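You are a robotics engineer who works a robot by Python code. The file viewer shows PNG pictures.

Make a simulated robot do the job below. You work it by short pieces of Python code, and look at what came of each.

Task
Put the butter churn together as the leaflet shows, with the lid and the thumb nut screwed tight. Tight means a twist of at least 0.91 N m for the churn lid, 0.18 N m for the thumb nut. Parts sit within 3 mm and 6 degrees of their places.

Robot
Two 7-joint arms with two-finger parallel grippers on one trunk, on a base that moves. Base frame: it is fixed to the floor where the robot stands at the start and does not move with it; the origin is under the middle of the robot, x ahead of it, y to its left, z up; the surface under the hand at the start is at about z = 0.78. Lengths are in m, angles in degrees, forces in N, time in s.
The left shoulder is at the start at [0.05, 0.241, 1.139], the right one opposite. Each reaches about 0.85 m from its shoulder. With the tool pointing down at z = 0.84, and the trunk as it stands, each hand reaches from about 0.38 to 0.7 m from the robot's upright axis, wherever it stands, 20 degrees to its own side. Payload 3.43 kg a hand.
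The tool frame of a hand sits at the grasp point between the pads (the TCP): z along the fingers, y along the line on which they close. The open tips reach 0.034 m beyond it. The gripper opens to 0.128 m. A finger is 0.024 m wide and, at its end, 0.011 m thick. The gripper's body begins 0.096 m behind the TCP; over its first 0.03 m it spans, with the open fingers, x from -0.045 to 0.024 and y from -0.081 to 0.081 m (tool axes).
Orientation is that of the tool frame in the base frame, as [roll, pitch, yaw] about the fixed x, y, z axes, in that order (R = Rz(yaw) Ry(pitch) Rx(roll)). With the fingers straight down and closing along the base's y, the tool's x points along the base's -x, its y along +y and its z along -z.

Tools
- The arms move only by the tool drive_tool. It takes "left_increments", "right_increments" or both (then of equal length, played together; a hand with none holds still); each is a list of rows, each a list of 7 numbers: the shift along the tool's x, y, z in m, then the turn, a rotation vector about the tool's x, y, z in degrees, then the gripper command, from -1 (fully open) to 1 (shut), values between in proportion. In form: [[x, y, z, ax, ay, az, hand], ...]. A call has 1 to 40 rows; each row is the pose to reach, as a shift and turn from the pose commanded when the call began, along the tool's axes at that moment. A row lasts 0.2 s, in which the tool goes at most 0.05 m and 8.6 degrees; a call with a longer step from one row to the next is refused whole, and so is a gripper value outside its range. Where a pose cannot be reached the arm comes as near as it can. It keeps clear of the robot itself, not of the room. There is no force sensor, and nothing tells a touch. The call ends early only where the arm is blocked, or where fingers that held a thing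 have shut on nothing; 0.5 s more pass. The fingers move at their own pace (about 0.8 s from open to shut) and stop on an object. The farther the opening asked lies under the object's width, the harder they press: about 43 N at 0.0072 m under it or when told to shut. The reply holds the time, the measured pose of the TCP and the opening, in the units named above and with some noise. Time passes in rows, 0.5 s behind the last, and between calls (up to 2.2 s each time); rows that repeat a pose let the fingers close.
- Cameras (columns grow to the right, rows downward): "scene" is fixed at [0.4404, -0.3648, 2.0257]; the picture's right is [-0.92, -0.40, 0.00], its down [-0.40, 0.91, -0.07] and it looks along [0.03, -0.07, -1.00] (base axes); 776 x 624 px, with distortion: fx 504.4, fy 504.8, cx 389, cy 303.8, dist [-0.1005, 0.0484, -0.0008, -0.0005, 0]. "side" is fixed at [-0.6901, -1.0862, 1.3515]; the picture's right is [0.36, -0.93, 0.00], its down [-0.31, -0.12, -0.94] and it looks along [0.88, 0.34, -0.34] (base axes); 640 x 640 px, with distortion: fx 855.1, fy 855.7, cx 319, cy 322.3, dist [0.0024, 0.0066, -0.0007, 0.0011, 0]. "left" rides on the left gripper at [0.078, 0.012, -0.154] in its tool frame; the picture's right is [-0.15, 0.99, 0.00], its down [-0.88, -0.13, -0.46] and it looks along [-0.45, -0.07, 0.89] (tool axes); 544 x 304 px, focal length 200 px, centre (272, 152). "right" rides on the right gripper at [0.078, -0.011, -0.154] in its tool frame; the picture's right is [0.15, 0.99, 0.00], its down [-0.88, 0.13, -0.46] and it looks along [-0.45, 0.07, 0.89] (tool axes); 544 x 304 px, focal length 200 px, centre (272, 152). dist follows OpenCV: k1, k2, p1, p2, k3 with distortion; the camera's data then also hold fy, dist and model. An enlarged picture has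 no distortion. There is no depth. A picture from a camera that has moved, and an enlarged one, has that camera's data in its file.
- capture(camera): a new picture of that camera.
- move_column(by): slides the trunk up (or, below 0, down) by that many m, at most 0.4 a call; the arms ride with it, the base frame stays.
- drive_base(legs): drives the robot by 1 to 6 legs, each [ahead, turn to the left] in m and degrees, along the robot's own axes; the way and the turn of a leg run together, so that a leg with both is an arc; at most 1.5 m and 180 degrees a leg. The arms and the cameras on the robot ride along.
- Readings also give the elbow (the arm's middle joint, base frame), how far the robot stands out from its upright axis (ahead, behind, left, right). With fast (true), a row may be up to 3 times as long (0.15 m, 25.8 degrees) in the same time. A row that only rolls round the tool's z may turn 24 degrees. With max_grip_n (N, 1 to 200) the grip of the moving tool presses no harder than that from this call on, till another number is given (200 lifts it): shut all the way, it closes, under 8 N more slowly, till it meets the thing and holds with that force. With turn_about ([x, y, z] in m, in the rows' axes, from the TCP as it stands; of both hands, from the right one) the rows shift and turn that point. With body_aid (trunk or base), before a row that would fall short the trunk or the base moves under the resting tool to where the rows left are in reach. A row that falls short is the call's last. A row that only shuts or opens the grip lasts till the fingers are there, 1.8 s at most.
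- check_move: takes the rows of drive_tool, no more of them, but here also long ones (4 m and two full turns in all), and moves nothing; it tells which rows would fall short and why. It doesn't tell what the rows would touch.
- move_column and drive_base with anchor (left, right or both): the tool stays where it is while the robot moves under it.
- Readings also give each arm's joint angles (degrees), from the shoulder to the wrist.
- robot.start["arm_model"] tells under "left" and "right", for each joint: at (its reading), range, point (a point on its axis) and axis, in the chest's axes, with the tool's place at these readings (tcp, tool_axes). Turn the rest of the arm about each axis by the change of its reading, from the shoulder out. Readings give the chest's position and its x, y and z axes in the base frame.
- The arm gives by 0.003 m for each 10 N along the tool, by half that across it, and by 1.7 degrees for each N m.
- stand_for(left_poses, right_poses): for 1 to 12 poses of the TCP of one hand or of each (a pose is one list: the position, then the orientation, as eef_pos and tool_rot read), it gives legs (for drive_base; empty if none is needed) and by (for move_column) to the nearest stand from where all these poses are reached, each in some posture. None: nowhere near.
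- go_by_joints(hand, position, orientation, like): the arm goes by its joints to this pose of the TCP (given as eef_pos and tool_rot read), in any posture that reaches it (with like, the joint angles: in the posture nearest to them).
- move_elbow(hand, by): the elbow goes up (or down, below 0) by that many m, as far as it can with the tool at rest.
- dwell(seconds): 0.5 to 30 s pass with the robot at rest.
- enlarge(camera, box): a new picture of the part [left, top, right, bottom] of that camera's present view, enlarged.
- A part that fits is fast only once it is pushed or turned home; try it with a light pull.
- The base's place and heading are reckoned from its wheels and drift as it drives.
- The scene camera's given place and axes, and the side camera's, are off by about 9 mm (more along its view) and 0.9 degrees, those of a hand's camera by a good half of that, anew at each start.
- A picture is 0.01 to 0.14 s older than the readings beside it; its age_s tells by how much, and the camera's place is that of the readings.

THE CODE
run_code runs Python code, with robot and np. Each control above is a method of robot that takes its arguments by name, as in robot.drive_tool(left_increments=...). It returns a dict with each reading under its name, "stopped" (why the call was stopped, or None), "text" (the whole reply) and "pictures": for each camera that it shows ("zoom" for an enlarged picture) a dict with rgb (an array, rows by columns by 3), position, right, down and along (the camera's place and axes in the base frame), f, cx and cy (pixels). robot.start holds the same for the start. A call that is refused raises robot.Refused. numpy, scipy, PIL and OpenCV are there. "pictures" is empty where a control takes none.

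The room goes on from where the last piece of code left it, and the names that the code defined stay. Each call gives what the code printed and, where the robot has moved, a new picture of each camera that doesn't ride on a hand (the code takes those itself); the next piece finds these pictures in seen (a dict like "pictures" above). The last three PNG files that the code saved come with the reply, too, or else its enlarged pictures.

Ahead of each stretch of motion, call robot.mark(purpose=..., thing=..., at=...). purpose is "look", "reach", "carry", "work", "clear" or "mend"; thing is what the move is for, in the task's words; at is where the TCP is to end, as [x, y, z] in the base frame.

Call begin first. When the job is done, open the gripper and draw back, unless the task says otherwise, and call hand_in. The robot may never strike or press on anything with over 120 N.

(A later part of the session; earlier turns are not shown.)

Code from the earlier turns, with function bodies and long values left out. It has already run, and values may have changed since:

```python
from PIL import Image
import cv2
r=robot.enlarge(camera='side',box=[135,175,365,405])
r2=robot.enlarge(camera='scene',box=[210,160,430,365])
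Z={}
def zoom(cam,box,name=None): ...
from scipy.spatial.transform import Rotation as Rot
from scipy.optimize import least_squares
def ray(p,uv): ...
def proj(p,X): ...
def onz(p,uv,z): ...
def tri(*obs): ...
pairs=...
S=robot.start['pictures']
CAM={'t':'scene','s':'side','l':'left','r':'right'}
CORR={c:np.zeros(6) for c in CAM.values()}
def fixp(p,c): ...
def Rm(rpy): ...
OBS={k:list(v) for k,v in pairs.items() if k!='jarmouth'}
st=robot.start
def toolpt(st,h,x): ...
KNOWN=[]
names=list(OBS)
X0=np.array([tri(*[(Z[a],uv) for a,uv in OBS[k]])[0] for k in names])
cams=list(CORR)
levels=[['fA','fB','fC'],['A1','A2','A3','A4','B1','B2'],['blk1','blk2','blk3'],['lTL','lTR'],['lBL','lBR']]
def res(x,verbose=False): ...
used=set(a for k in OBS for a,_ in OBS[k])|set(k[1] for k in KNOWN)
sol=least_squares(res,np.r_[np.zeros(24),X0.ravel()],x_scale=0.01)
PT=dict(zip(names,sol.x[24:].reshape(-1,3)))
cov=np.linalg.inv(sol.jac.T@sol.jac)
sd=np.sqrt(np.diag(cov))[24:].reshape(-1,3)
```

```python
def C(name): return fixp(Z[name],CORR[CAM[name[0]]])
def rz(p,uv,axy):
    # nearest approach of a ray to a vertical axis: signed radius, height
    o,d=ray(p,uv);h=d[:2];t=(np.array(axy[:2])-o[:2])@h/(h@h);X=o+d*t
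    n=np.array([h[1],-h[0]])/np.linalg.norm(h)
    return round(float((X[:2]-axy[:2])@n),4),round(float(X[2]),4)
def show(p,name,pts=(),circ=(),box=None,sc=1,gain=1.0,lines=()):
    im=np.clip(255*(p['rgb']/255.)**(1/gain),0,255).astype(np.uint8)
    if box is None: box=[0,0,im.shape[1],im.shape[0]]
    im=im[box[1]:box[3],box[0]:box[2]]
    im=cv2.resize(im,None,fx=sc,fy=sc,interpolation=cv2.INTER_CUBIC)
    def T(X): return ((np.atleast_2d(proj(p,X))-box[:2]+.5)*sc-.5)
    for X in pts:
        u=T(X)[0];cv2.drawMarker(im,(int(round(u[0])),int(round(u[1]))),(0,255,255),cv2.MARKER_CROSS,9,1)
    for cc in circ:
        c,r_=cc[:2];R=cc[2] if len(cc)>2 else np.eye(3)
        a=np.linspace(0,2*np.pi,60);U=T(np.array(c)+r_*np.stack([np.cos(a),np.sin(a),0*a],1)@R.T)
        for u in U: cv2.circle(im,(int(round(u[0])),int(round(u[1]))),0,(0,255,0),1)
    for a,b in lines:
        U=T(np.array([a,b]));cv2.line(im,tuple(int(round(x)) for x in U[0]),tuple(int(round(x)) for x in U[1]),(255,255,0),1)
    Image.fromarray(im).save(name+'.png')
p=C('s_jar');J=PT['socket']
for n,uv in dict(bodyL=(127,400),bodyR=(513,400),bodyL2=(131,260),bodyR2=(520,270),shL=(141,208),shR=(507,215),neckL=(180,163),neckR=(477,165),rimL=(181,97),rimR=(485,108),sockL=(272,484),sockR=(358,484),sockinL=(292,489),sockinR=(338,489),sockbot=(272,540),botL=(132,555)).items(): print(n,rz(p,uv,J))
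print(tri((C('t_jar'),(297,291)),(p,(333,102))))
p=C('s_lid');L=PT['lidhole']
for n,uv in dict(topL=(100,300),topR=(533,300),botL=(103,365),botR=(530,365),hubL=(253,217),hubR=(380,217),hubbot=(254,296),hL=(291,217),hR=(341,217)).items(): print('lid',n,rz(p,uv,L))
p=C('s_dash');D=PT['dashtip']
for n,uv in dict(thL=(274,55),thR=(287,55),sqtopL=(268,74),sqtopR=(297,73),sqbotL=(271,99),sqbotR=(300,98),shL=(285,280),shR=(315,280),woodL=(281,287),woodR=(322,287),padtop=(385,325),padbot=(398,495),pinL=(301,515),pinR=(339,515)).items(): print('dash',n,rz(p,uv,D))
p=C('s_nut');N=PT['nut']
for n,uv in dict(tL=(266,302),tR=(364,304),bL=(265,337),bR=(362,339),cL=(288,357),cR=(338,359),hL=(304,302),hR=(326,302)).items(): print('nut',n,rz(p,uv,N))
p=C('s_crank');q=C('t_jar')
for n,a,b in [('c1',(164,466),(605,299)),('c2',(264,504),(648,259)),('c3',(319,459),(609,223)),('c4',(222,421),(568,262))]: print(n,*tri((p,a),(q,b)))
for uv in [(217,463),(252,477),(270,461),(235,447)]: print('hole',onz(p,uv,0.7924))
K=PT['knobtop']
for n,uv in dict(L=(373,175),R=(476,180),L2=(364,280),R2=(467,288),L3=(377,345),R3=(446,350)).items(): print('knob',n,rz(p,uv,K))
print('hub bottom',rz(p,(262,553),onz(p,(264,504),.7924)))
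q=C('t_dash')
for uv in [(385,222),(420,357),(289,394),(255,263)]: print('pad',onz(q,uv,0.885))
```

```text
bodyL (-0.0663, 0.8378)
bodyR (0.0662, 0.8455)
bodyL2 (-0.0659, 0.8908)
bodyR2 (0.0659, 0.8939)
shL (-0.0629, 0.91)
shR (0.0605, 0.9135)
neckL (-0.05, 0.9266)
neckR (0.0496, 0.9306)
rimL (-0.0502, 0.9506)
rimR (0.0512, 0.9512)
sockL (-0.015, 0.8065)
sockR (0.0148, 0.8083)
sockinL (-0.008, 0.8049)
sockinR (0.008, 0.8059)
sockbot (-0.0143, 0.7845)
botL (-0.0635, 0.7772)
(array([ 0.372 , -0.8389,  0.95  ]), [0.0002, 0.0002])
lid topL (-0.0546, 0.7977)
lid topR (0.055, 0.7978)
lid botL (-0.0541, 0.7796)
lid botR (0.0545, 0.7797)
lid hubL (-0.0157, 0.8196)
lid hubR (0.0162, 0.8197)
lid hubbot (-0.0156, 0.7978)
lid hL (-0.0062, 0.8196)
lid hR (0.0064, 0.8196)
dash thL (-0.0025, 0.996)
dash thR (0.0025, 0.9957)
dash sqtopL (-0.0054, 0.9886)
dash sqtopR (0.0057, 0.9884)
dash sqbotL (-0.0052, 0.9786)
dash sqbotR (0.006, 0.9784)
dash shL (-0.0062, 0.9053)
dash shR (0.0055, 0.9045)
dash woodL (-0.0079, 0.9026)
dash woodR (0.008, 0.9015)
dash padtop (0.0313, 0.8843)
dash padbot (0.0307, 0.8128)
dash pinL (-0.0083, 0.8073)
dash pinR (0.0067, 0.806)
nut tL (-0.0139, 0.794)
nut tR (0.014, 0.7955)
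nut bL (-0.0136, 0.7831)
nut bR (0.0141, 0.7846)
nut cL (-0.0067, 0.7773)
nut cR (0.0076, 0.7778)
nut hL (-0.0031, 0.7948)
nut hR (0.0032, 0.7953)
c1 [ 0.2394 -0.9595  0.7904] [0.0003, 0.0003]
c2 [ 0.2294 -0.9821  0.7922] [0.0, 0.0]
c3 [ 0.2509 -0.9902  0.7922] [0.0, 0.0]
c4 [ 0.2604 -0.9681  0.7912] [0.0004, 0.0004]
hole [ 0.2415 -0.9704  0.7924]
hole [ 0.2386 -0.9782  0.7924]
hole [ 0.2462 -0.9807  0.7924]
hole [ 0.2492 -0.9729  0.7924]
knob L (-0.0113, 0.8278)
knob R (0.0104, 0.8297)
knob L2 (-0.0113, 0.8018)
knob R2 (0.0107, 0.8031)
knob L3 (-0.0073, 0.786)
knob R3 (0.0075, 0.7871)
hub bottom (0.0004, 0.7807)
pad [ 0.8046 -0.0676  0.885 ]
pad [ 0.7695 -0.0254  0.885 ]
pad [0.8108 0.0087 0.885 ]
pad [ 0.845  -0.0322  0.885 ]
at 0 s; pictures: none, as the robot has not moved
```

```python
sc0=fixp(S['scene'],CORR['scene'])
for uv in [(57,358),(205,542),(645,152),(500,0),(470,0)]: print(uv,onz(sc0,uv,0.78))
for z in (0,.4,.8): print(z,onz(sc0,(672,482),z),onz(sc0,(650,500),z),onz(sc0,(775,595),z))
for uv in [(455,440),(492,425),(430,510)]: print('wheel',onz(sc0,uv,0.1),onz(sc0,uv,0.4))
AM=robot.start['arm_model']
def fk(h,q,all=False):
    m=AM[h];R=np.eye(3);t=np.zeros(3);pts=[]
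    for i in range(7):
        a=np.array(m['axis'][i]);a=a/np.linalg.norm(a);p=np.array(m['point'][i])
        pts.append(R@p+t)
        Ri=Rot.from_rotvec(a*np.radians(q[i]-m['at'][i])).as_matrix()
        t=t+R@(p-Ri@p);R=R@Ri
    P=R@np.array(m['tcp'])+t;Rt=R@np.array(m['tool_axes']).T
    return (P,Rt,np.array(pts)) if all else (P,Rt)
def down(yaw): return Rm([180,0,yaw])
def rpy(R): return Rot.from_matrix(R).as_euler('xyz',degrees=True)
def side_R(az,tilt=0):
    a=np.radians(az);t=np.radians(tilt)
    z=np.array([np.cos(a)*np.cos(t),np.sin(a)*np.cos(t),-np.sin(t)]);x=np.array([np.cos(a)*np.sin(t),np.sin(a)*np.sin(t),np.cos(t)])
    return np.stack([x,np.cross(z,x),z],1)
lp=[[.372,-.839,.985,180,0,155],[.372,-.839,1.17,180,0,155],[.428,-.676,.817,180,0,155],[.7166,-.8554,.818,180,0,155],[.244,-.9755,.817,180,0,160]]
print(robot.stand_for(left_poses=lp))
print(robot.stand_for(left_poses=lp,right_poses=[[.372-.055,-.839,.87]+list(rpy(side_R(0,3)))]*5))
print(robot.stand_for(left_poses=[[.806,-.03,.985,180,0,155],[.806,-.03,1.15,180,0,155]]))
zoom('scene',[560,400,776,624]);zoom('scene',[340,380,640,624]);
```

```text
(57, 358) [1.2111 0.048  0.78  ]
(205, 542) [0.6648 0.3051 0.78  ]
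(645, 152) [ 0.0357 -1.0485  0.78  ]
(500, 0) [ 0.5384 -1.2818  0.78  ]
(470, 0) [ 0.6113 -1.2492  0.78  ]
0 [-0.8289 -0.2615  0.    ] [-0.7728 -0.1597  0.    ] [-1.3949 -0.009   0.    ]
0.4 [-0.5792 -0.281   0.4   ] [-0.5342 -0.1993  0.4   ] [-1.0334 -0.0783  0.4   ]
0.8 [-0.3295 -0.3004  0.8   ] [-0.2956 -0.2388  0.8   ] [-0.672  -0.1476  0.8   ]
wheel [ 0.0731 -0.0858  0.1   ] [ 0.1296 -0.1285  0.4   ]
wheel [-0.0334 -0.1938  0.1   ] [ 0.0397 -0.2196  0.4   ]
wheel [0.053  0.1955 0.1   ] [0.1126 0.109  0.4   ]
{'stopped': None, 'text': 'legs: [[0.0, -90.0], [0.525, 0.0]]\nby: 0.0', 'legs': [[0.0, -90.0], [0.525, 0.0]], 'by': 0.0, 'pictures': {}}
{'stopped': None, 'text': 'legs: [[0.0, -90.0], [0.525, 0.0]]\nby: 0.0', 'legs': [[0.0, -90.0], [0.525, 0.0]], 'by': 0.0, 'pictures': {}}
{'stopped': None, 'text': 'legs: [[0.0, -14.0], [0.3092, 0.0], [0.0, -1.0]]\nby: 0.0', 'legs': [[0.0, -14.0], [0.3092, 0.0], [0.0, -1.0]], 'by': 0.0, 'pictures': {}}
at 0 s; pictures: scene, side, 030_zoom.png, 031_zoom.png
```

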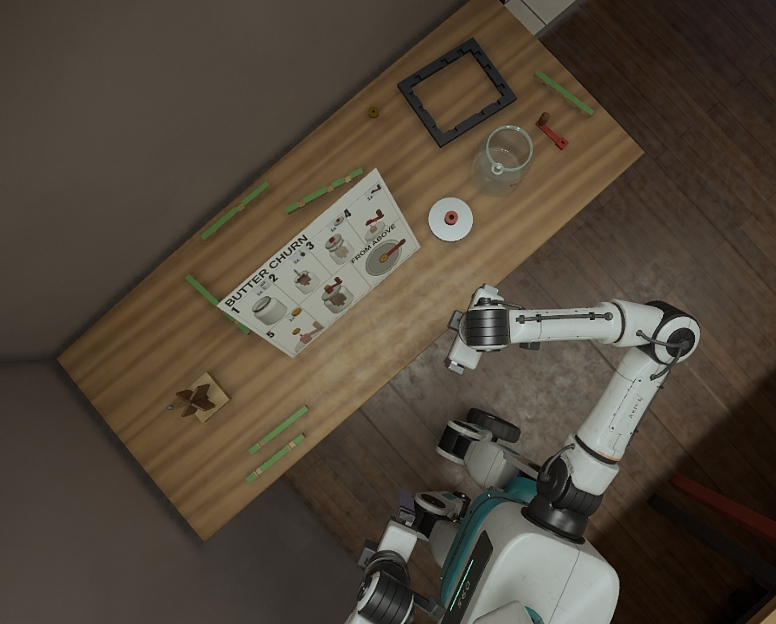

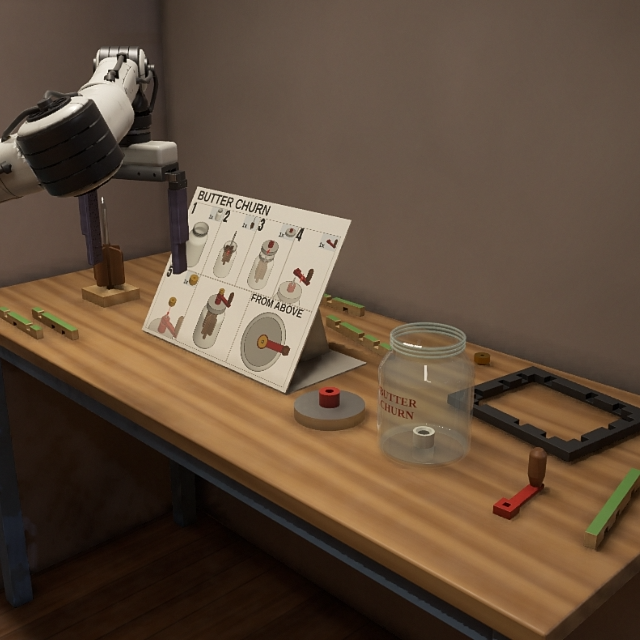

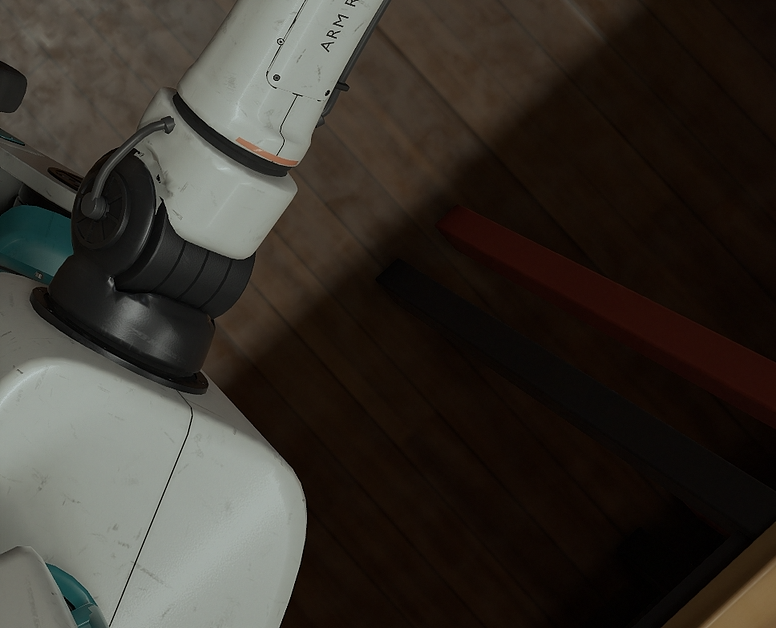

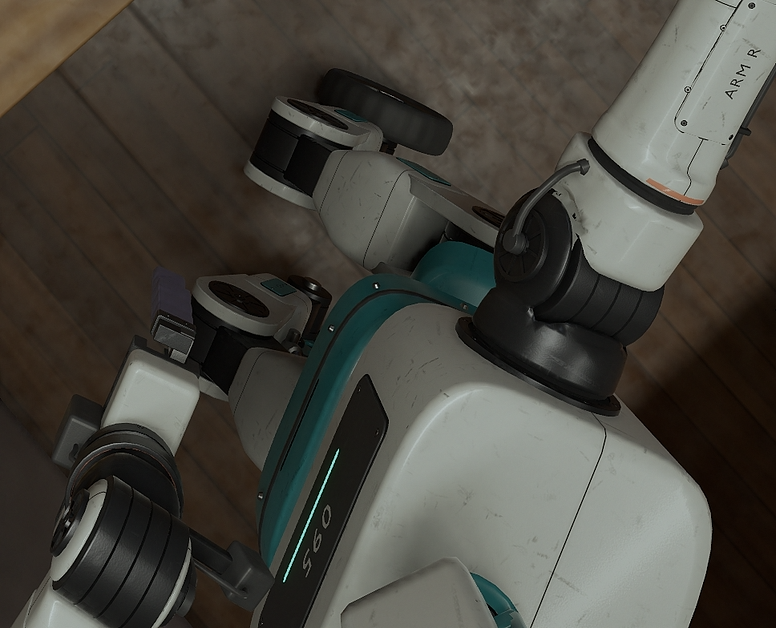

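```python
from scipy.interpolate import PchipInterpolator
ST=dict(robot.start);LOG=[]
def upd(r,pr=True):
    for k,v in r.items():
        if k!='pictures': ST[k]=v
    LOG.append({k:v for k,v in r.items() if k!='pictures'})
    if pr: print(r['text'])
    return r
def pose(h): return np.array(ST[h+'_eef_pos'],float),Rm(ST[h+'_tool_rot'])
robot.mark(purpose='reach',thing='dasher of the butter churn',at=[0.806,-0.030,0.972])
r=upd(robot.drive_base(legs=[[0.0,-93.0]]))
c=robot.capture(camera='left');print(c.keys(),c['text'])
```

```text
time_s: 4.3
left_eef_pos: [-0.0439, -0.3022, 1.1124]
left_tool_rot: [-179.9, 0.0, 87.0]
left_opening: 0.1279
left_joint angles: [114.1, 7.0, -74.0, 99.2, -62.6, 103.3, -81.1]
left_elbow: [0.2407, -0.3444, 1.2681]
right_eef_pos: [-0.4413, -0.2956, 1.0533]
right_tool_rot: [179.9, 0.0, 87.2]
right_opening: 0.1283
right_joint angles: [16.2, 106.6, 2.7, 115.8, 113.2, -99.8, 25.7]
right_elbow: [-0.5393, -0.0171, 1.2295]
trunk travel left (down, up): [-0.31, 0.091]
robot x, y, heading: [0.001, 0.0019, -93.1]
stands out: [0.394, 0.28, 0.315, 0.606]
chest position: [-0.0008, -0.0004, 1.1397]
chest axes: [[-0.0507, -0.9987, -0.0001], [0.9987, -0.0507, -0.0001], [0.0001, -0.0001, 1.0]]
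dict_keys(['stopped', 'text', 'taken', 'pictures']) taken
at 4 s; pictures: scene, side
```

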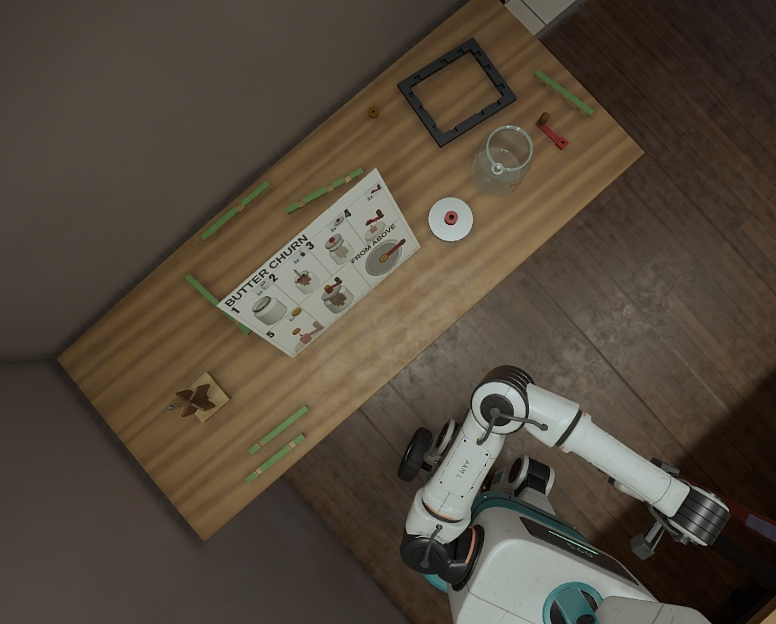

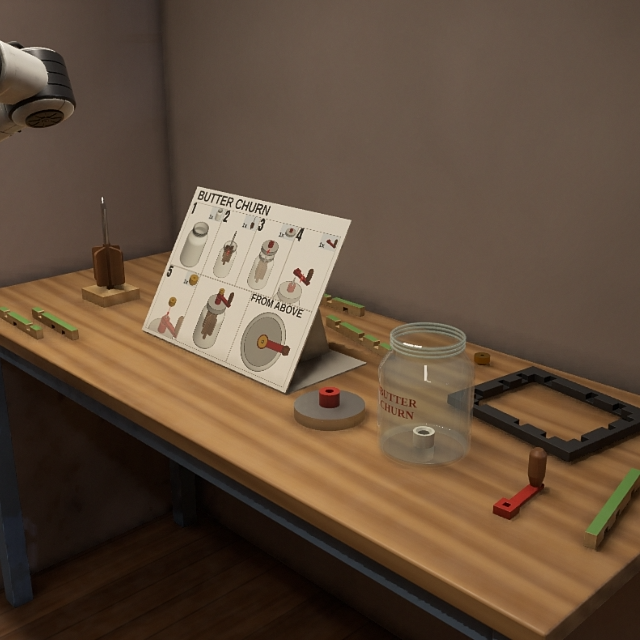

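```python
from scipy.spatial.transform import Slerp
CMD={h:pose(h) for h in('left','right')};GR={'left':-1.,'right':-1.}
def g_of(w): return float(np.clip(1-2*w/0.128,-1,1))
def plan(h,wps,v=0.04,w=7.5,n=None,ease=True):
    """wps: list of (pos,R,grip or None); a smooth path through them -> list of (pos,R,g)"""
    P=[CMD[h][0]]+[np.array(a[0],float) for a in wps];Rs=[CMD[h][1]]+[a[1] for a in wps];G=[GR[h]]
    for a in wps: G.append(G[-1] if len(a)<3 or a[2] is None else a[2])
    T=[0]
    for i in range(1,len(P)):
        T.append(T[-1]+max(np.linalg.norm(P[i]-P[i-1])/v,np.degrees(Rot.from_matrix(Rs[i-1].T@Rs[i]).magnitude())/w,1e-3))
    f=PchipInterpolator(T,np.array(P));sl=Slerp(T,Rot.from_matrix(np.array(Rs)))
    tt=np.linspace(0,T[-1],600);pp=f(tt);rr=sl(tt)
    ds=np.maximum(np.linalg.norm(np.diff(pp,axis=0),axis=1)/v,np.degrees((rr[:-1].inv()*rr[1:]).magnitude())/w)+1e-9
    s=np.r_[0,np.cumsum(ds)]
    if n is None: n=int(np.ceil(s[-1]+(1.6 if ease else 0)))
    wt=np.ones(n)
    if ease and n>=2:
        wt[0]=.55;wt[-1]=.3
        if n>=3: wt[-2]=.7
    u=np.clip(np.interp(np.cumsum(wt)/wt.sum()*s[-1],s,tt),0,T[-1])
    return [(f(t),sl(t).as_matrix(),float(np.interp(t,T,G))) for t in u]
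def rows(h,seq):
    p0,R0=CMD[h]
    return [[float(x) for x in list(R0.T@(p-p0))+list(np.degrees(Rot.from_matrix(R0.T@R).as_rotvec()))+[g]] for p,R,g in seq]
def chk(**seqs):
    r=robot.check_move(**{h+'_increments':rows(h,s) for h,s in seqs.items()});print(r['text']);return r
def brief(h):
    p,R=pose(h);e=np.degrees(Rot.from_matrix(R@CMD[h][1].T).as_rotvec())
    print(h,'t',ST['time_s'],p,ST[h+'_tool_rot'],'open',ST[h+'_opening'],'err mm',((p-CMD[h][0])*1e3).round(1),'deg',e.round(2),'\n   q',ST[h+'_joint angles'],'elbow',ST[h+'_elbow'],'chest',ST['chest position'])
def go(kw={},**seqs):
    r=robot.drive_tool(**{h+'_increments':rows(h,s) for h,s in seqs.items()},**kw);upd(r,False)
    for h,s in seqs.items():
        CMD[h]=(np.array(s[-1][0]),s[-1][1]);GR[h]=s[-1][2];brief(h)
    if r['stopped']: print('STOPPED',r['text'])
    return r
D=PT['dashtip']
seq=plan('left',[([.25,-.43,1.11],down(135)),([.58,-.31,1.10],down(185)),([D[0]-.004,D[1]-.004,1.045],down(228.7),g_of(.05))],v=.045)
print(len(seq));chk(left=seq);
```

```text
25
left hand would fall short: row 14, 15, 16, 17, 18, 19, 20, 21, 22, 23, 24, 25 (row 14: joint 1, 6 at its end (1 is at the shoulder); short by 0.042 m and 6.0 degrees; another posture of the arm reaches the last pose; with body_aid the robot looks for a place from which the rows are in reach)
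at 4 s; pictures: scene, side
```

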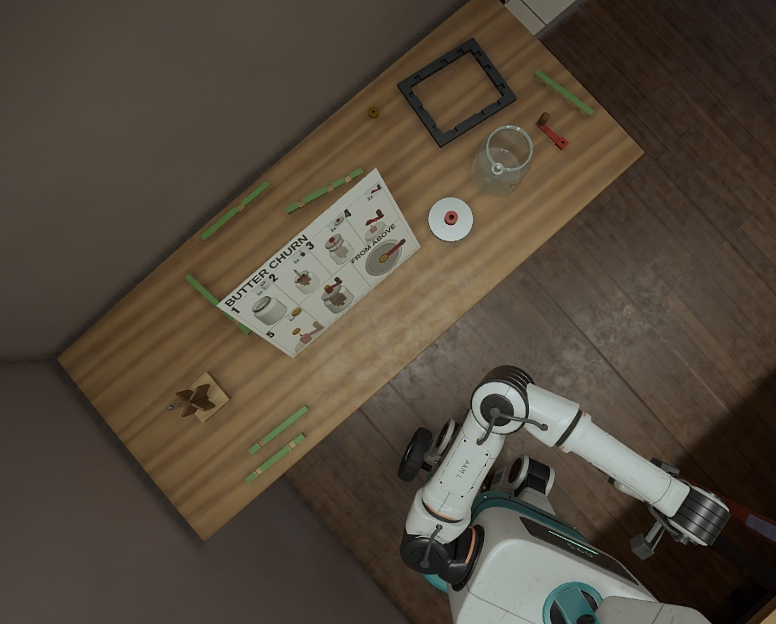

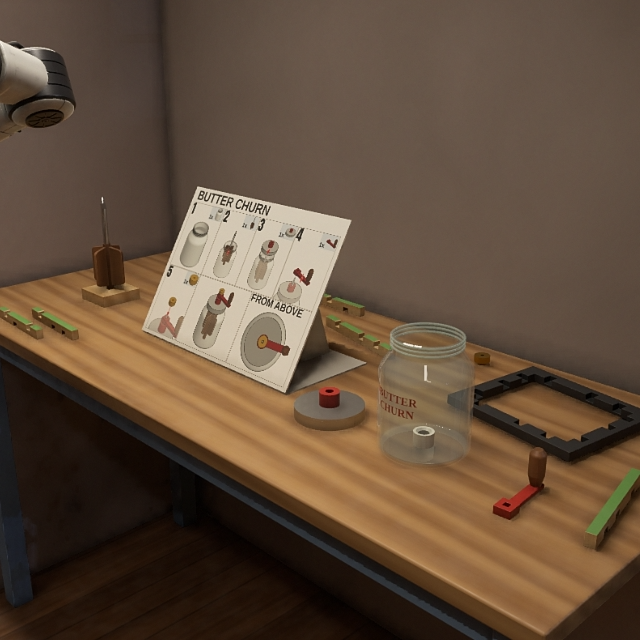

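```python
def chest(): return np.array(ST['chest position']),np.array(ST['chest axes']).T
def ik(h,p,R,q0,ch=None,elb=None,wq=2e-5):
    c,Rc=ch if ch is not None else chest()
    pl=Rc.T@(np.array(p)-c);Rl=Rc.T@R;rg=np.array(AM[h]['range'])
    def f(q):
        P,Rt,pts=fk(h,q,True)
        e=np.r_[P-pl,0.3*Rot.from_matrix(Rt@Rl.T).as_rotvec(),wq*(q-q0)]
        if elb is not None: e=np.r_[e,0.02*(c+Rc@pts[3]-elb)]
        return e
    q0=np.array(q0,float)
    s=least_squares(f,np.clip(q0,rg[:,0]+3.01,rg[:,1]-3.01),bounds=(rg[:,0]+3,rg[:,1]-3))
    return s.x,np.linalg.norm(s.fun[:6]),c+Rc@fk(h,s.x,True)[2][3]
for nm,w in {'a':[([.22,-.50,1.07],down(135)),([.60,-.40,1.07],down(180)),([.76,-.18,1.06],down(212))],
 'b':[([.22,-.50,1.03],down(135)),([.55,-.36,1.01],down(180)),([.71,-.15,1.03],down(212))],
 'c':[([.25,-.56,1.09],down(135)),([.60,-.47,1.095],down(180)),([.77,-.2,1.09],down(212))]}.items():
    seq=plan('left',w+[([D[0]-.004,D[1]-.004,1.045],down(228.7),g_of(.05))],v=.045);print(nm,len(seq));chk(left=seq)
    q=ST['left_joint angles']
    for p,R,g in seq[1::2]:
        q,e,el=ik('left',p,R,q);print('   ',p,q.round(0),round(e,4))
```

```text
a 28
left hand would fall short: row 20, 21, 22, 23, 24, 25, 26, 27, 28 (row 20: joint 1, 3, 6 at its end (1 is at the shoulder); short by 0.043 m and 5.0 degrees; another posture of the arm reaches the last pose; with body_aid the robot looks for a place from which the rows are in reach)
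    [-0.0028 -0.3557  1.1019] [112.  15. -77.  99. -66. 104. -83.] 0.0
    [ 0.0562 -0.4197  1.0884] [109.  24. -80.  95. -70. 105. -86.] 0.0
    [ 0.1255 -0.4725  1.0765] [108.  33. -83.  90. -74. 106. -87.] 0.0
    [ 0.2084 -0.4996  1.0701] [107.  42. -85.  87. -77. 107. -86.] 0.0
    [ 0.2962 -0.4944  1.07  ] [108.  53. -86.  88. -79. 109. -86.] 0.0
    [ 0.3828 -0.4783  1.07  ] [109.  63. -86.  87. -82. 112. -88.] 0.0
    [ 0.4678 -0.4548  1.07  ] [117.  72. -95.  83. -84. 112. -92.] 0.0
    [ 0.5504 -0.4241  1.07  ] [ 132.   77. -111.   76.  -86.  112.  -97.] 0.0
    [ 0.627  -0.3812  1.0697] [ 157.   81. -136.   67.  -90.  112. -100.] 0.0
    [ 0.6856 -0.3158  1.0673] [ 165.   81. -144.   53.  -95.  112. -106.] 0.026
    [ 0.7315 -0.2407  1.0636] [ 165.   79. -144.   32. -102.  112. -118.] 0.0439
    [ 0.7677 -0.1606  1.0586] [ 167.   76. -140.   10. -114.  112. -130.] 0.0403
    [ 0.7936 -0.0768  1.0501] [ 167.   78. -100.    5. -161.  110. -130.] 0.0499
    [ 0.8023 -0.0339  1.045 ] [ 167.   80. -104.    5. -161.  108. -126.] 0.0788
b 27
every row is in reach
    [-0.005  -0.356   1.0947] [111.  15. -77.  99. -67. 104. -83.] 0.0
    [ 0.052  -0.4196  1.0716] [108.  24. -81.  97. -72. 104. -86.] 0.0
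    [ 0.1201 -0.4715  1.0494] [105.  33. -84.  93. -76. 103. -87.] 0.0
    [ 0.2018 -0.4991  1.0323] [104.  43. -87.  91. -79. 103. -86.] 0.0
    [ 0.2891 -0.4905  1.0234] [104.  55. -87.  93. -81. 103. -83.] 0.0
    [ 0.3725 -0.4618  1.017 ] [104.  68. -88.  96. -83. 105. -82.] 0.0
    [ 0.4519 -0.4227  1.0126] [105.  80. -88.  97. -85. 107. -84.] 0.0
    [ 0.5272 -0.3762  1.0102] [106.  91. -87.  95. -88. 110. -86.] 0.0
    [ 0.5935 -0.318   1.012 ] [102. 100. -80.  92. -91. 112. -88.] 0.0
    [ 0.6449 -0.2462  1.019 ] [ 92. 110. -70.  90. -91. 112. -90.] 0.0
    [ 0.6933 -0.1725  1.0274] [ 88. 118. -66.  83. -92. 112. -94.] 0.0
    [ 0.7472 -0.1027  1.0357] [  84.  120.  -63.   68.  -96.  112. -101.] 0.0
    [ 0.794  -0.0442  1.0435] [  76.  118.  -57.   48. -100.  110. -110.] 0.0
c 30
left hand would fall short: row 23, 24, 25, 26, 27, 28, 29, 30 (row 23: joint 1, 3, 6 at its end (1 is at the shoulder); short by 0.019 m and 2.0 degrees; another posture of the arm reaches the last pose; with body_aid the robot looks for a place from which the rows are in reach)
    [-0.0083 -0.3613  1.1074] [112.  14. -77.  96. -66. 105. -86.] 0.0
    [ 0.0438 -0.4335  1.1012] [110.  21. -80.  89. -71. 107. -91.] 0.0
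    [ 0.1053 -0.4977  1.0956] [109.  26. -83.  80. -75. 108. -97.] 0.0
    [ 0.1802 -0.5454  1.0913] [ 109.   31.  -85.   71.  -79.  108. -100.] 0.0
    [ 0.2674 -0.5596  1.09  ] [ 109.   39.  -87.   67.  -82.  109. -100.] 0.0
    [ 0.356  -0.5492  1.0911] [110.  48. -88.  65. -84. 111. -99.] 0.0
    [ 0.4431 -0.5298  1.0927] [ 113.   55.  -91.   62.  -87.  112. -101.] 0.0
    [ 0.5281 -0.5027  1.0943] [ 118.   61.  -97.   54.  -89.  112. -105.] 0.0
    [ 0.6087 -0.4646  1.095 ] [ 123.   64. -103.   45.  -93.  112. -107.] 0.0
    [ 0.6712 -0.4015  1.0945] [ 136.   71. -116.   43.  -93.  112. -108.] 0.0
    [ 0.7183 -0.3258  1.0933] [ 162.   76. -144.   43.  -93.  112. -109.] 0.0018
    [ 0.755  -0.2445  1.0914] [ 162.   74. -144.   24. -100.  112. -120.] 0.0222
    [ 0.7811 -0.1596  1.0849] [ 165.   72. -144.    5. -108.  111. -131.] 0.0242
    [ 0.798  -0.0758  1.0599] [ 167.   78. -100.    5. -161.  110. -129.] 0.0495
    [ 0.8023 -0.0339  1.045 ] [ 167.   80. -104.    5. -161.  108. -126.] 0.0788
at 4 s; pictures: scene, side
```

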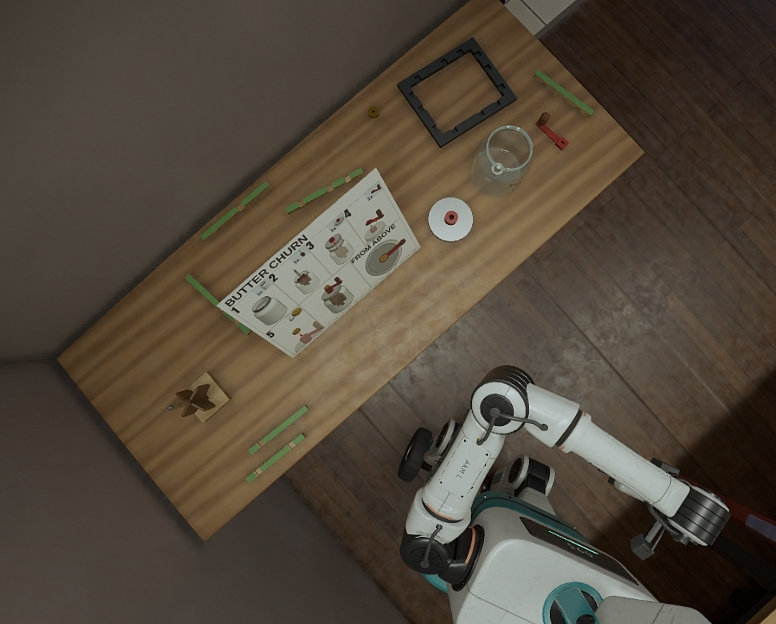

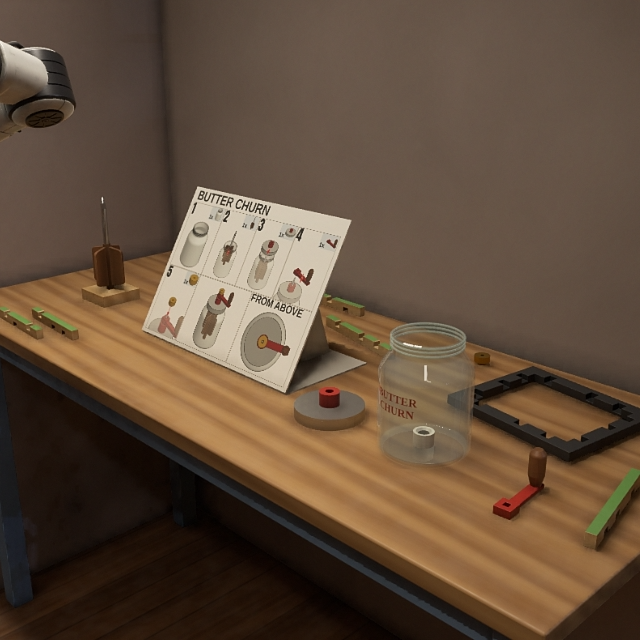

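```python
seq=plan('left',[([.22,-.46,1.03],down(135)),([.54,-.33,1.01],down(180),g_of(.06)),([.71,-.14,1.03],down(212)),([D[0]-.004,D[1]-.004,1.045],down(228.7),g_of(.05))],v=.045)
if 'every row' in chk(left=seq)['text']:
    go(left=seq)
def cap(cam):
    p=robot.capture(camera=cam)['pictures'][cam];return p
def zat(cam,X,name,k=6):
    p=fixp(cap(cam),CORR[cam]);u=proj(p,X);H,W=p['rgb'].shape[:2];w=int(np.ceil(W/k));h=int(np.ceil(H/k))
    x0=int(np.clip(u[0]-w/2,0,W-w));y0=int(np.clip(u[1]-h/2,0,H-h))
    zoom(cam,[x0,y0,x0+w,y0+h],name);Z[name]['st']=dict(LOG[-1]);return C(name)
p=zat('left',[D[0],D[1],.95],'l_d1',3);show(p,'a',pts=[D,PT['blk1'],PT['blk2'],PT['blk3']],sc=2,gain=1.2)
p=zat('side',[D[0],D[1],1.0],'s_d1');show(p,'b',pts=[D]+[toolpt(ST,'left',[x,y,.034]) for x in(-.012,.012) for y in(-.025,.025)],gain=1.5)
```

```text
every row is in reach
left t 10.1 [ 0.8012 -0.0313  1.0476] [-180.0, 0.0, -131.3] open 0.0497 err mm [-1.1  2.6  2.6] deg [-0. -0. -0.] 
   q [60.6, 121.3, -62.7, 43.2, -81.0, 101.9, -112.0] elbow [0.5174, 0.0476, 1.219] chest [-0.0009, -0.0003, 1.1399]
at 10 s; pictures: scene, side, a.png, b.png
```

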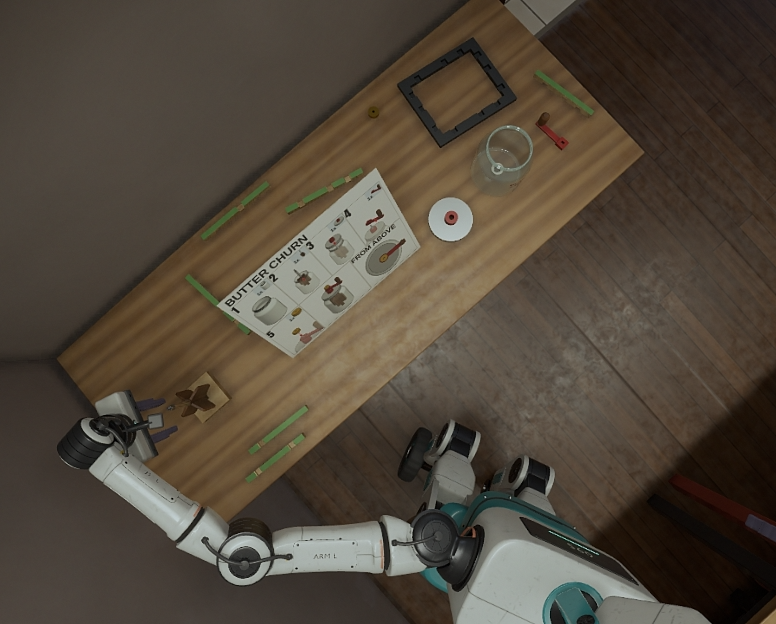

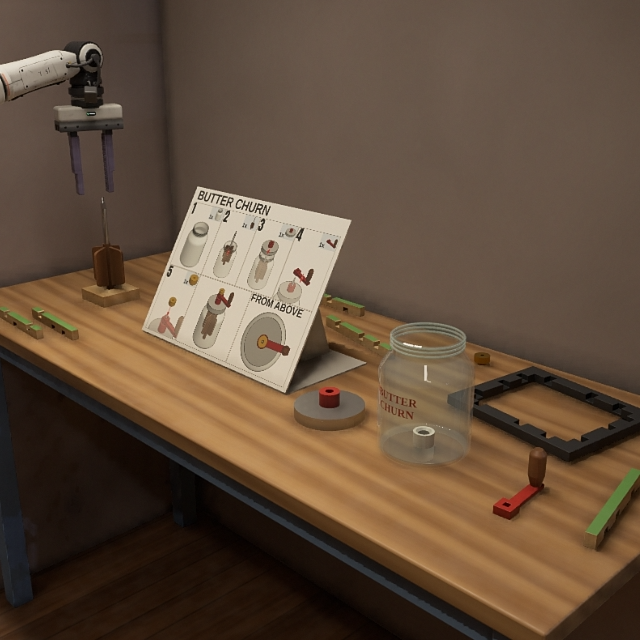

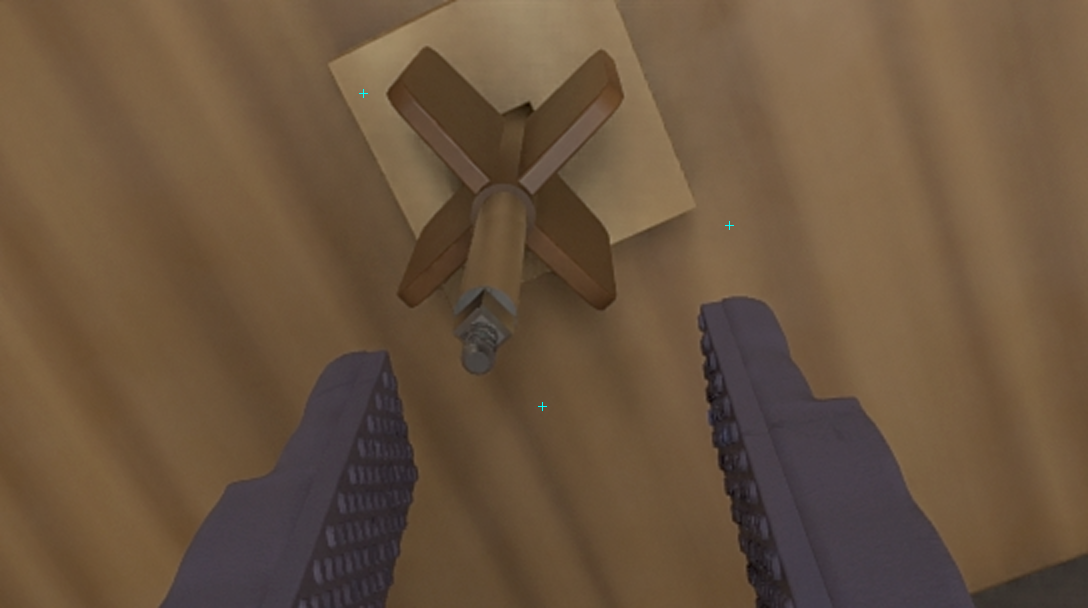

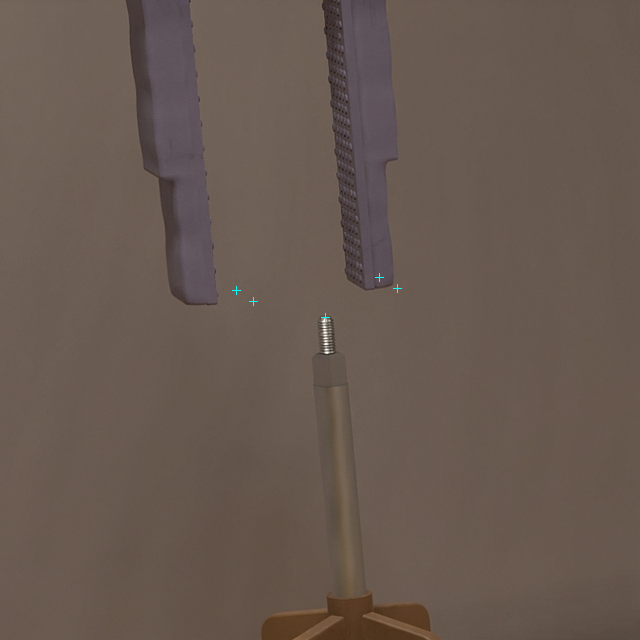

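```python
p=C('l_d1')
def s2(uv,sc=2,box=(0,0)): return ((uv[0]+.5)/sc-.5+box[0],(uv[1]+.5)/sc-.5+box[1])
tip=onz(p,s2((478,358)),1.0026);print(tip,tip-D)
print(onz(p,s2((503,212)),0.902))
print(onz(p,s2((329,65)),.8035)-PT['blk3'],onz(p,s2((695,207)),.8035)-PT['blk1'])
P,R=pose('left')
for uv in [(387,351),(700,305)]: print('finger',R.T@(onz(p,s2(uv),P[2]-.034)-P))
print('tip in tool',R.T@(tip-P), 'cam in tool',R.T@(Z['l_d1']['position']-P))
for i in range(4): print(cap('left')['position'])
p=zat('scene',[D[0],D[1],1.0],'t_d1');show(p,'b',pts=[D]+[toolpt(ST,'left',[x,y,.034])-(tip-D) for x in(-.012,.012) for y in(-.025,.025)],gain=1.6)
```

```text
[ 0.8065 -0.0443  1.0026] [ 0.0002 -0.0144  0.    ]
[ 0.8062 -0.0444  0.902 ]
[ 0.0001 -0.0132  0.0002] [ 0.0029 -0.0128 -0.0001]
finger [ 0.0138 -0.0256  0.034 ]
finger [0.0139 0.0259 0.034 ]
tip in tool [ 0.0063 -0.0125  0.045 ] cam in tool [ 0.0767  0.0117 -0.1541]
[ 0.7418 -0.0812  1.2017]
[ 0.7418 -0.0812  1.2017]
[ 0.7418 -0.0812  1.2017]
[ 0.7418 -0.0812  1.2017]
at 10 s; pictures: b.png
```

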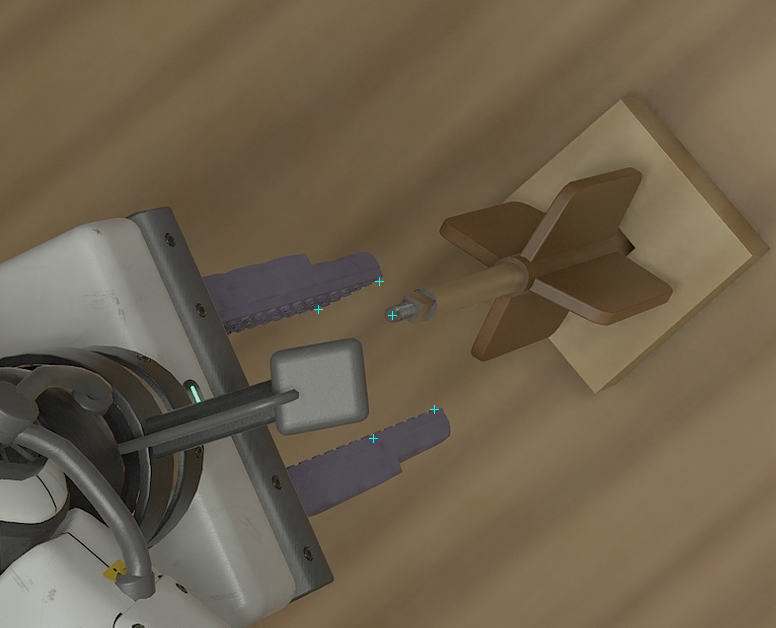

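```python
def fkw(h):
    c,Rc=chest();P,R=fk(h,ST[h+'_joint angles']);return c+Rc@P,Rc@R
print('fk',fkw('left')[0])
CMD['left']=(np.array([.8016,-.0310,1.0476]),CMD['left'][1])
P,R=CMD['left'];T=P+R@np.array([.005,-.0126,0])
robot.mark(purpose='reach',thing='dasher of the butter churn',at=[float(T[0]),float(T[1]),.972])
seq=plan('left',[([T[0],T[1],1.02],R,g_of(.04)),([T[0],T[1],.972],R,g_of(.028))],v=.025)
seq+=[(seq[-1][0],R,1.0)]
go(left=seq);print('fk',fkw('left')[0])
p=zat('left',[T[0],T[1],.93],'l_d2',3);show(p,'a',sc=2,gain=1.2)
p=zat('side',[D[0],D[1],.9],'s_d2');show(p,'b',pts=[D,[D[0],D[1],.902],PT['blk1'],PT['blk3']],gain=1.5)
print(Z['l_d2']['position'],R.T@(Z['l_d2']['position']-CMD['left'][0]))
```

```text
fk [ 0.8002 -0.032   1.0479]
left t 12.0 [ 0.8084 -0.0447  0.9713] [179.6, -0.2, -131.3] open 0.0112 err mm [ 0.6 -1.6 -0.7] deg [ 0.11  0.43 -0.  ] 
   q [70.5, 119.3, -77.6, 47.2, -79.9, 93.2, -109.2] elbow [0.5224, 0.0494, 1.1873] chest [-0.0009, -0.0003, 1.1399]
fk [ 0.8072 -0.0454  0.9717]
[ 0.75   -0.0957  1.1259] [ 0.0777  0.0087 -0.1539]
at 12 s; pictures: scene, side, a.png, b.png
```

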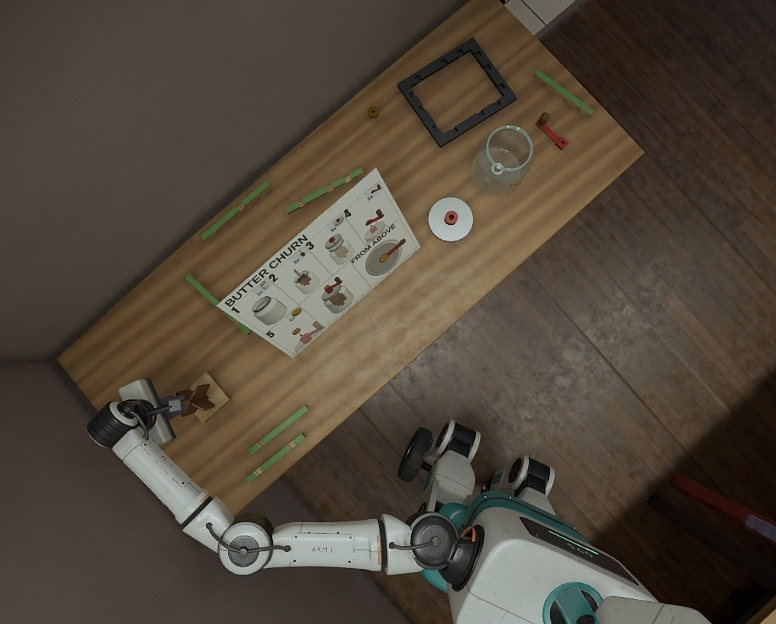

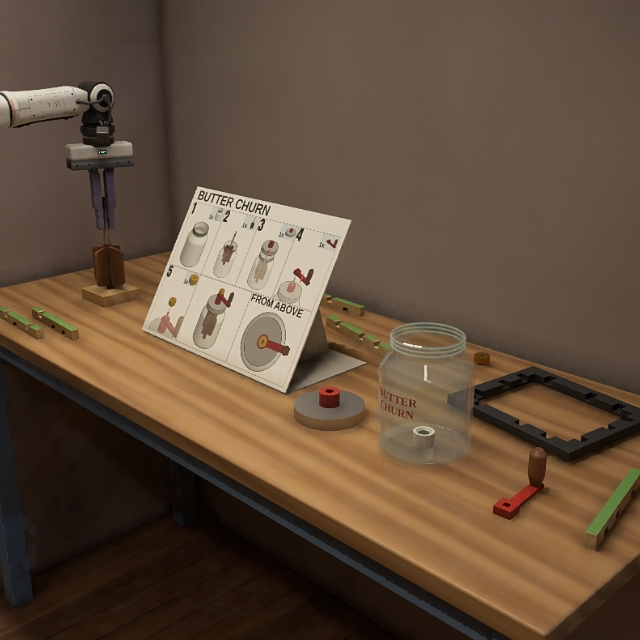

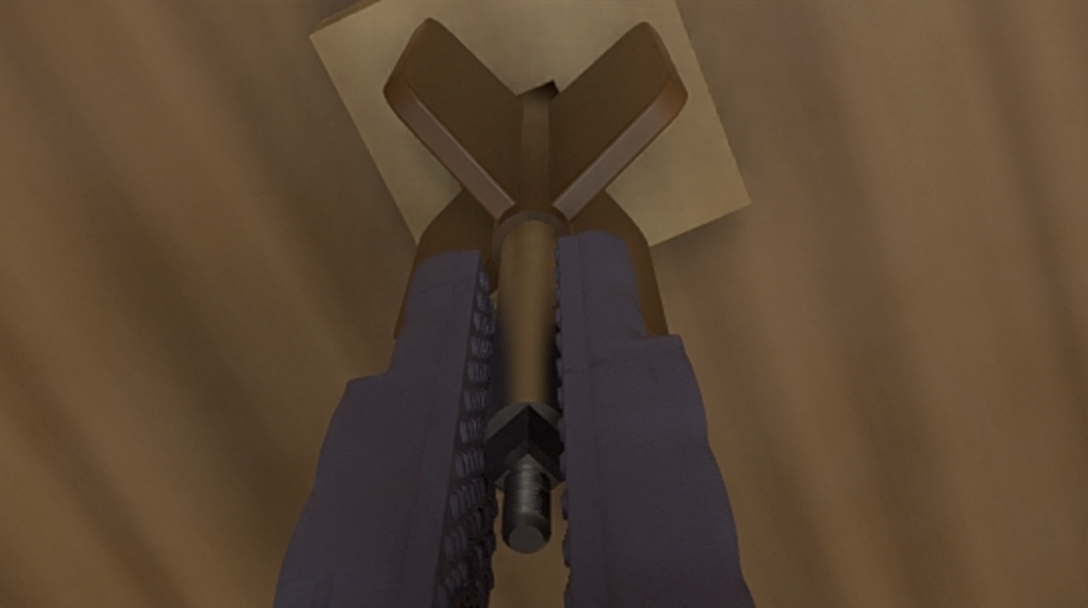

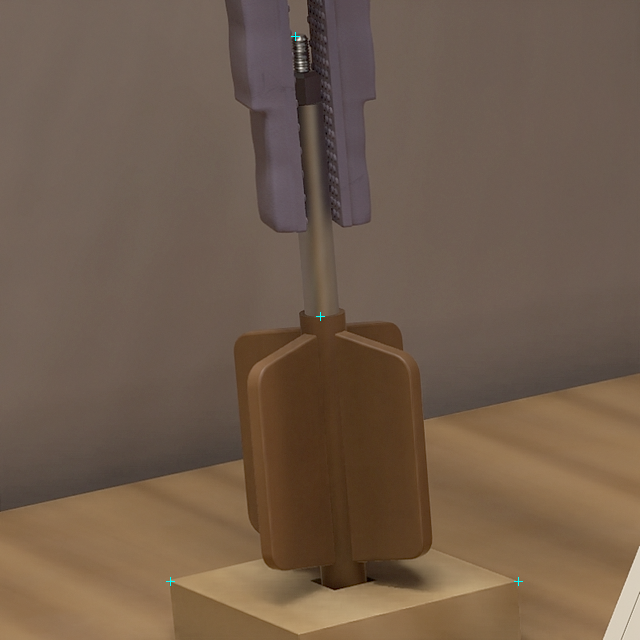

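```python
robot.mark(purpose='carry',thing='dasher of the butter churn',at=[0.357,-0.845,1.165])
r=upd(robot.move_column(by=0.085))
p=zat('side',[D[0],D[1],.9],'s_d3');show(p,'b',pts=[PT['blk1'],PT['blk3']],gain=1.5)
p=zat('left',pose('left')[0]-[0,0,.1],'l_d3',4);show(p,'a',sc=2,gain=1.2)
CMD['left']=((pose('left')[0]+fkw('left')[0])/2,CMD['left'][1])
seq=plan('left',[([.64,-.14,1.11],down(295)),([.404,-.324,1.165],down(385))],v=.04,w=8)
print(len(seq));chk(left=seq)
q=ST['left_joint angles']
for p_,R_,g in seq[1::3]:
    q,e,el=ik('left',p_,R_,q);print('   ',p_,q.round(0),round(e,4),el)
```

```text
time_s: 13.6
left_eef_pos: [0.808, -0.0463, 1.0554]
left_tool_rot: [179.9, 0.0, -131.3]
left_opening: 0.0112
left_joint angles: [72.2, 119.4, -77.4, 47.8, -81.6, 93.7, -108.8]
left_elbow: [0.5244, 0.0498, 1.2687]
right_eef_pos: [-0.4412, -0.2955, 1.1392]
right_tool_rot: [-180.0, -0.1, 87.3]
right_opening: 0.1283
right_joint angles: [16.4, 106.5, 2.5, 115.9, 113.0, -99.8, 25.8]
right_elbow: [-0.5412, -0.0189, 1.3133]
trunk travel left (down, up): [-0.395, 0.006]
robot x, y, heading: [0.001, 0.0019, -93.1]
stands out: [0.363, 0.28, 0.875, 0.607]
chest position: [0.0012, 0.0005, 1.2248]
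chest axes: [[-0.0509, -0.9987, -0.0001], [0.9987, -0.0509, -0.0002], [0.0002, -0.0001, 1.0]]
22
every row is in reach
    [ 0.7788 -0.0599  1.0661] [ 72. 125. -76.  61. -80.  94. -89.] 0.0 [0.5121 0.077  1.2794]
    [ 0.7211 -0.0907  1.0857] [ 70. 132. -73.  80. -77.  94. -53.] 0.0 [0.4927 0.1033 1.2968]
    [ 0.6628 -0.1255  1.1036] [ 66. 135. -68.  95. -73.  93. -18.] 0.0 [0.4802 0.1122 1.3163]
    [ 0.604  -0.1641  1.1197] [ 60. 137. -60. 106. -67.  92.  17.] 0.0 [0.4738 0.1066 1.3401]
    [ 0.5446 -0.2071  1.1348] [ 51. 137. -50. 113. -61.  88.  51.] 0.0 [0.4717 0.0847 1.3703]
    [ 0.4847 -0.2544  1.1487] [ 36. 137. -36. 118. -53.  83.  84.] 0.0 [0.4643 0.0444 1.4111]
    [ 0.4243 -0.3059  1.1612] [ 18. 143. -21. 117. -42.  75. 112.] 0.0 [ 0.4333 -0.0126  1.4626]
at 14 s; pictures: scene, side, b.png, a.png
```

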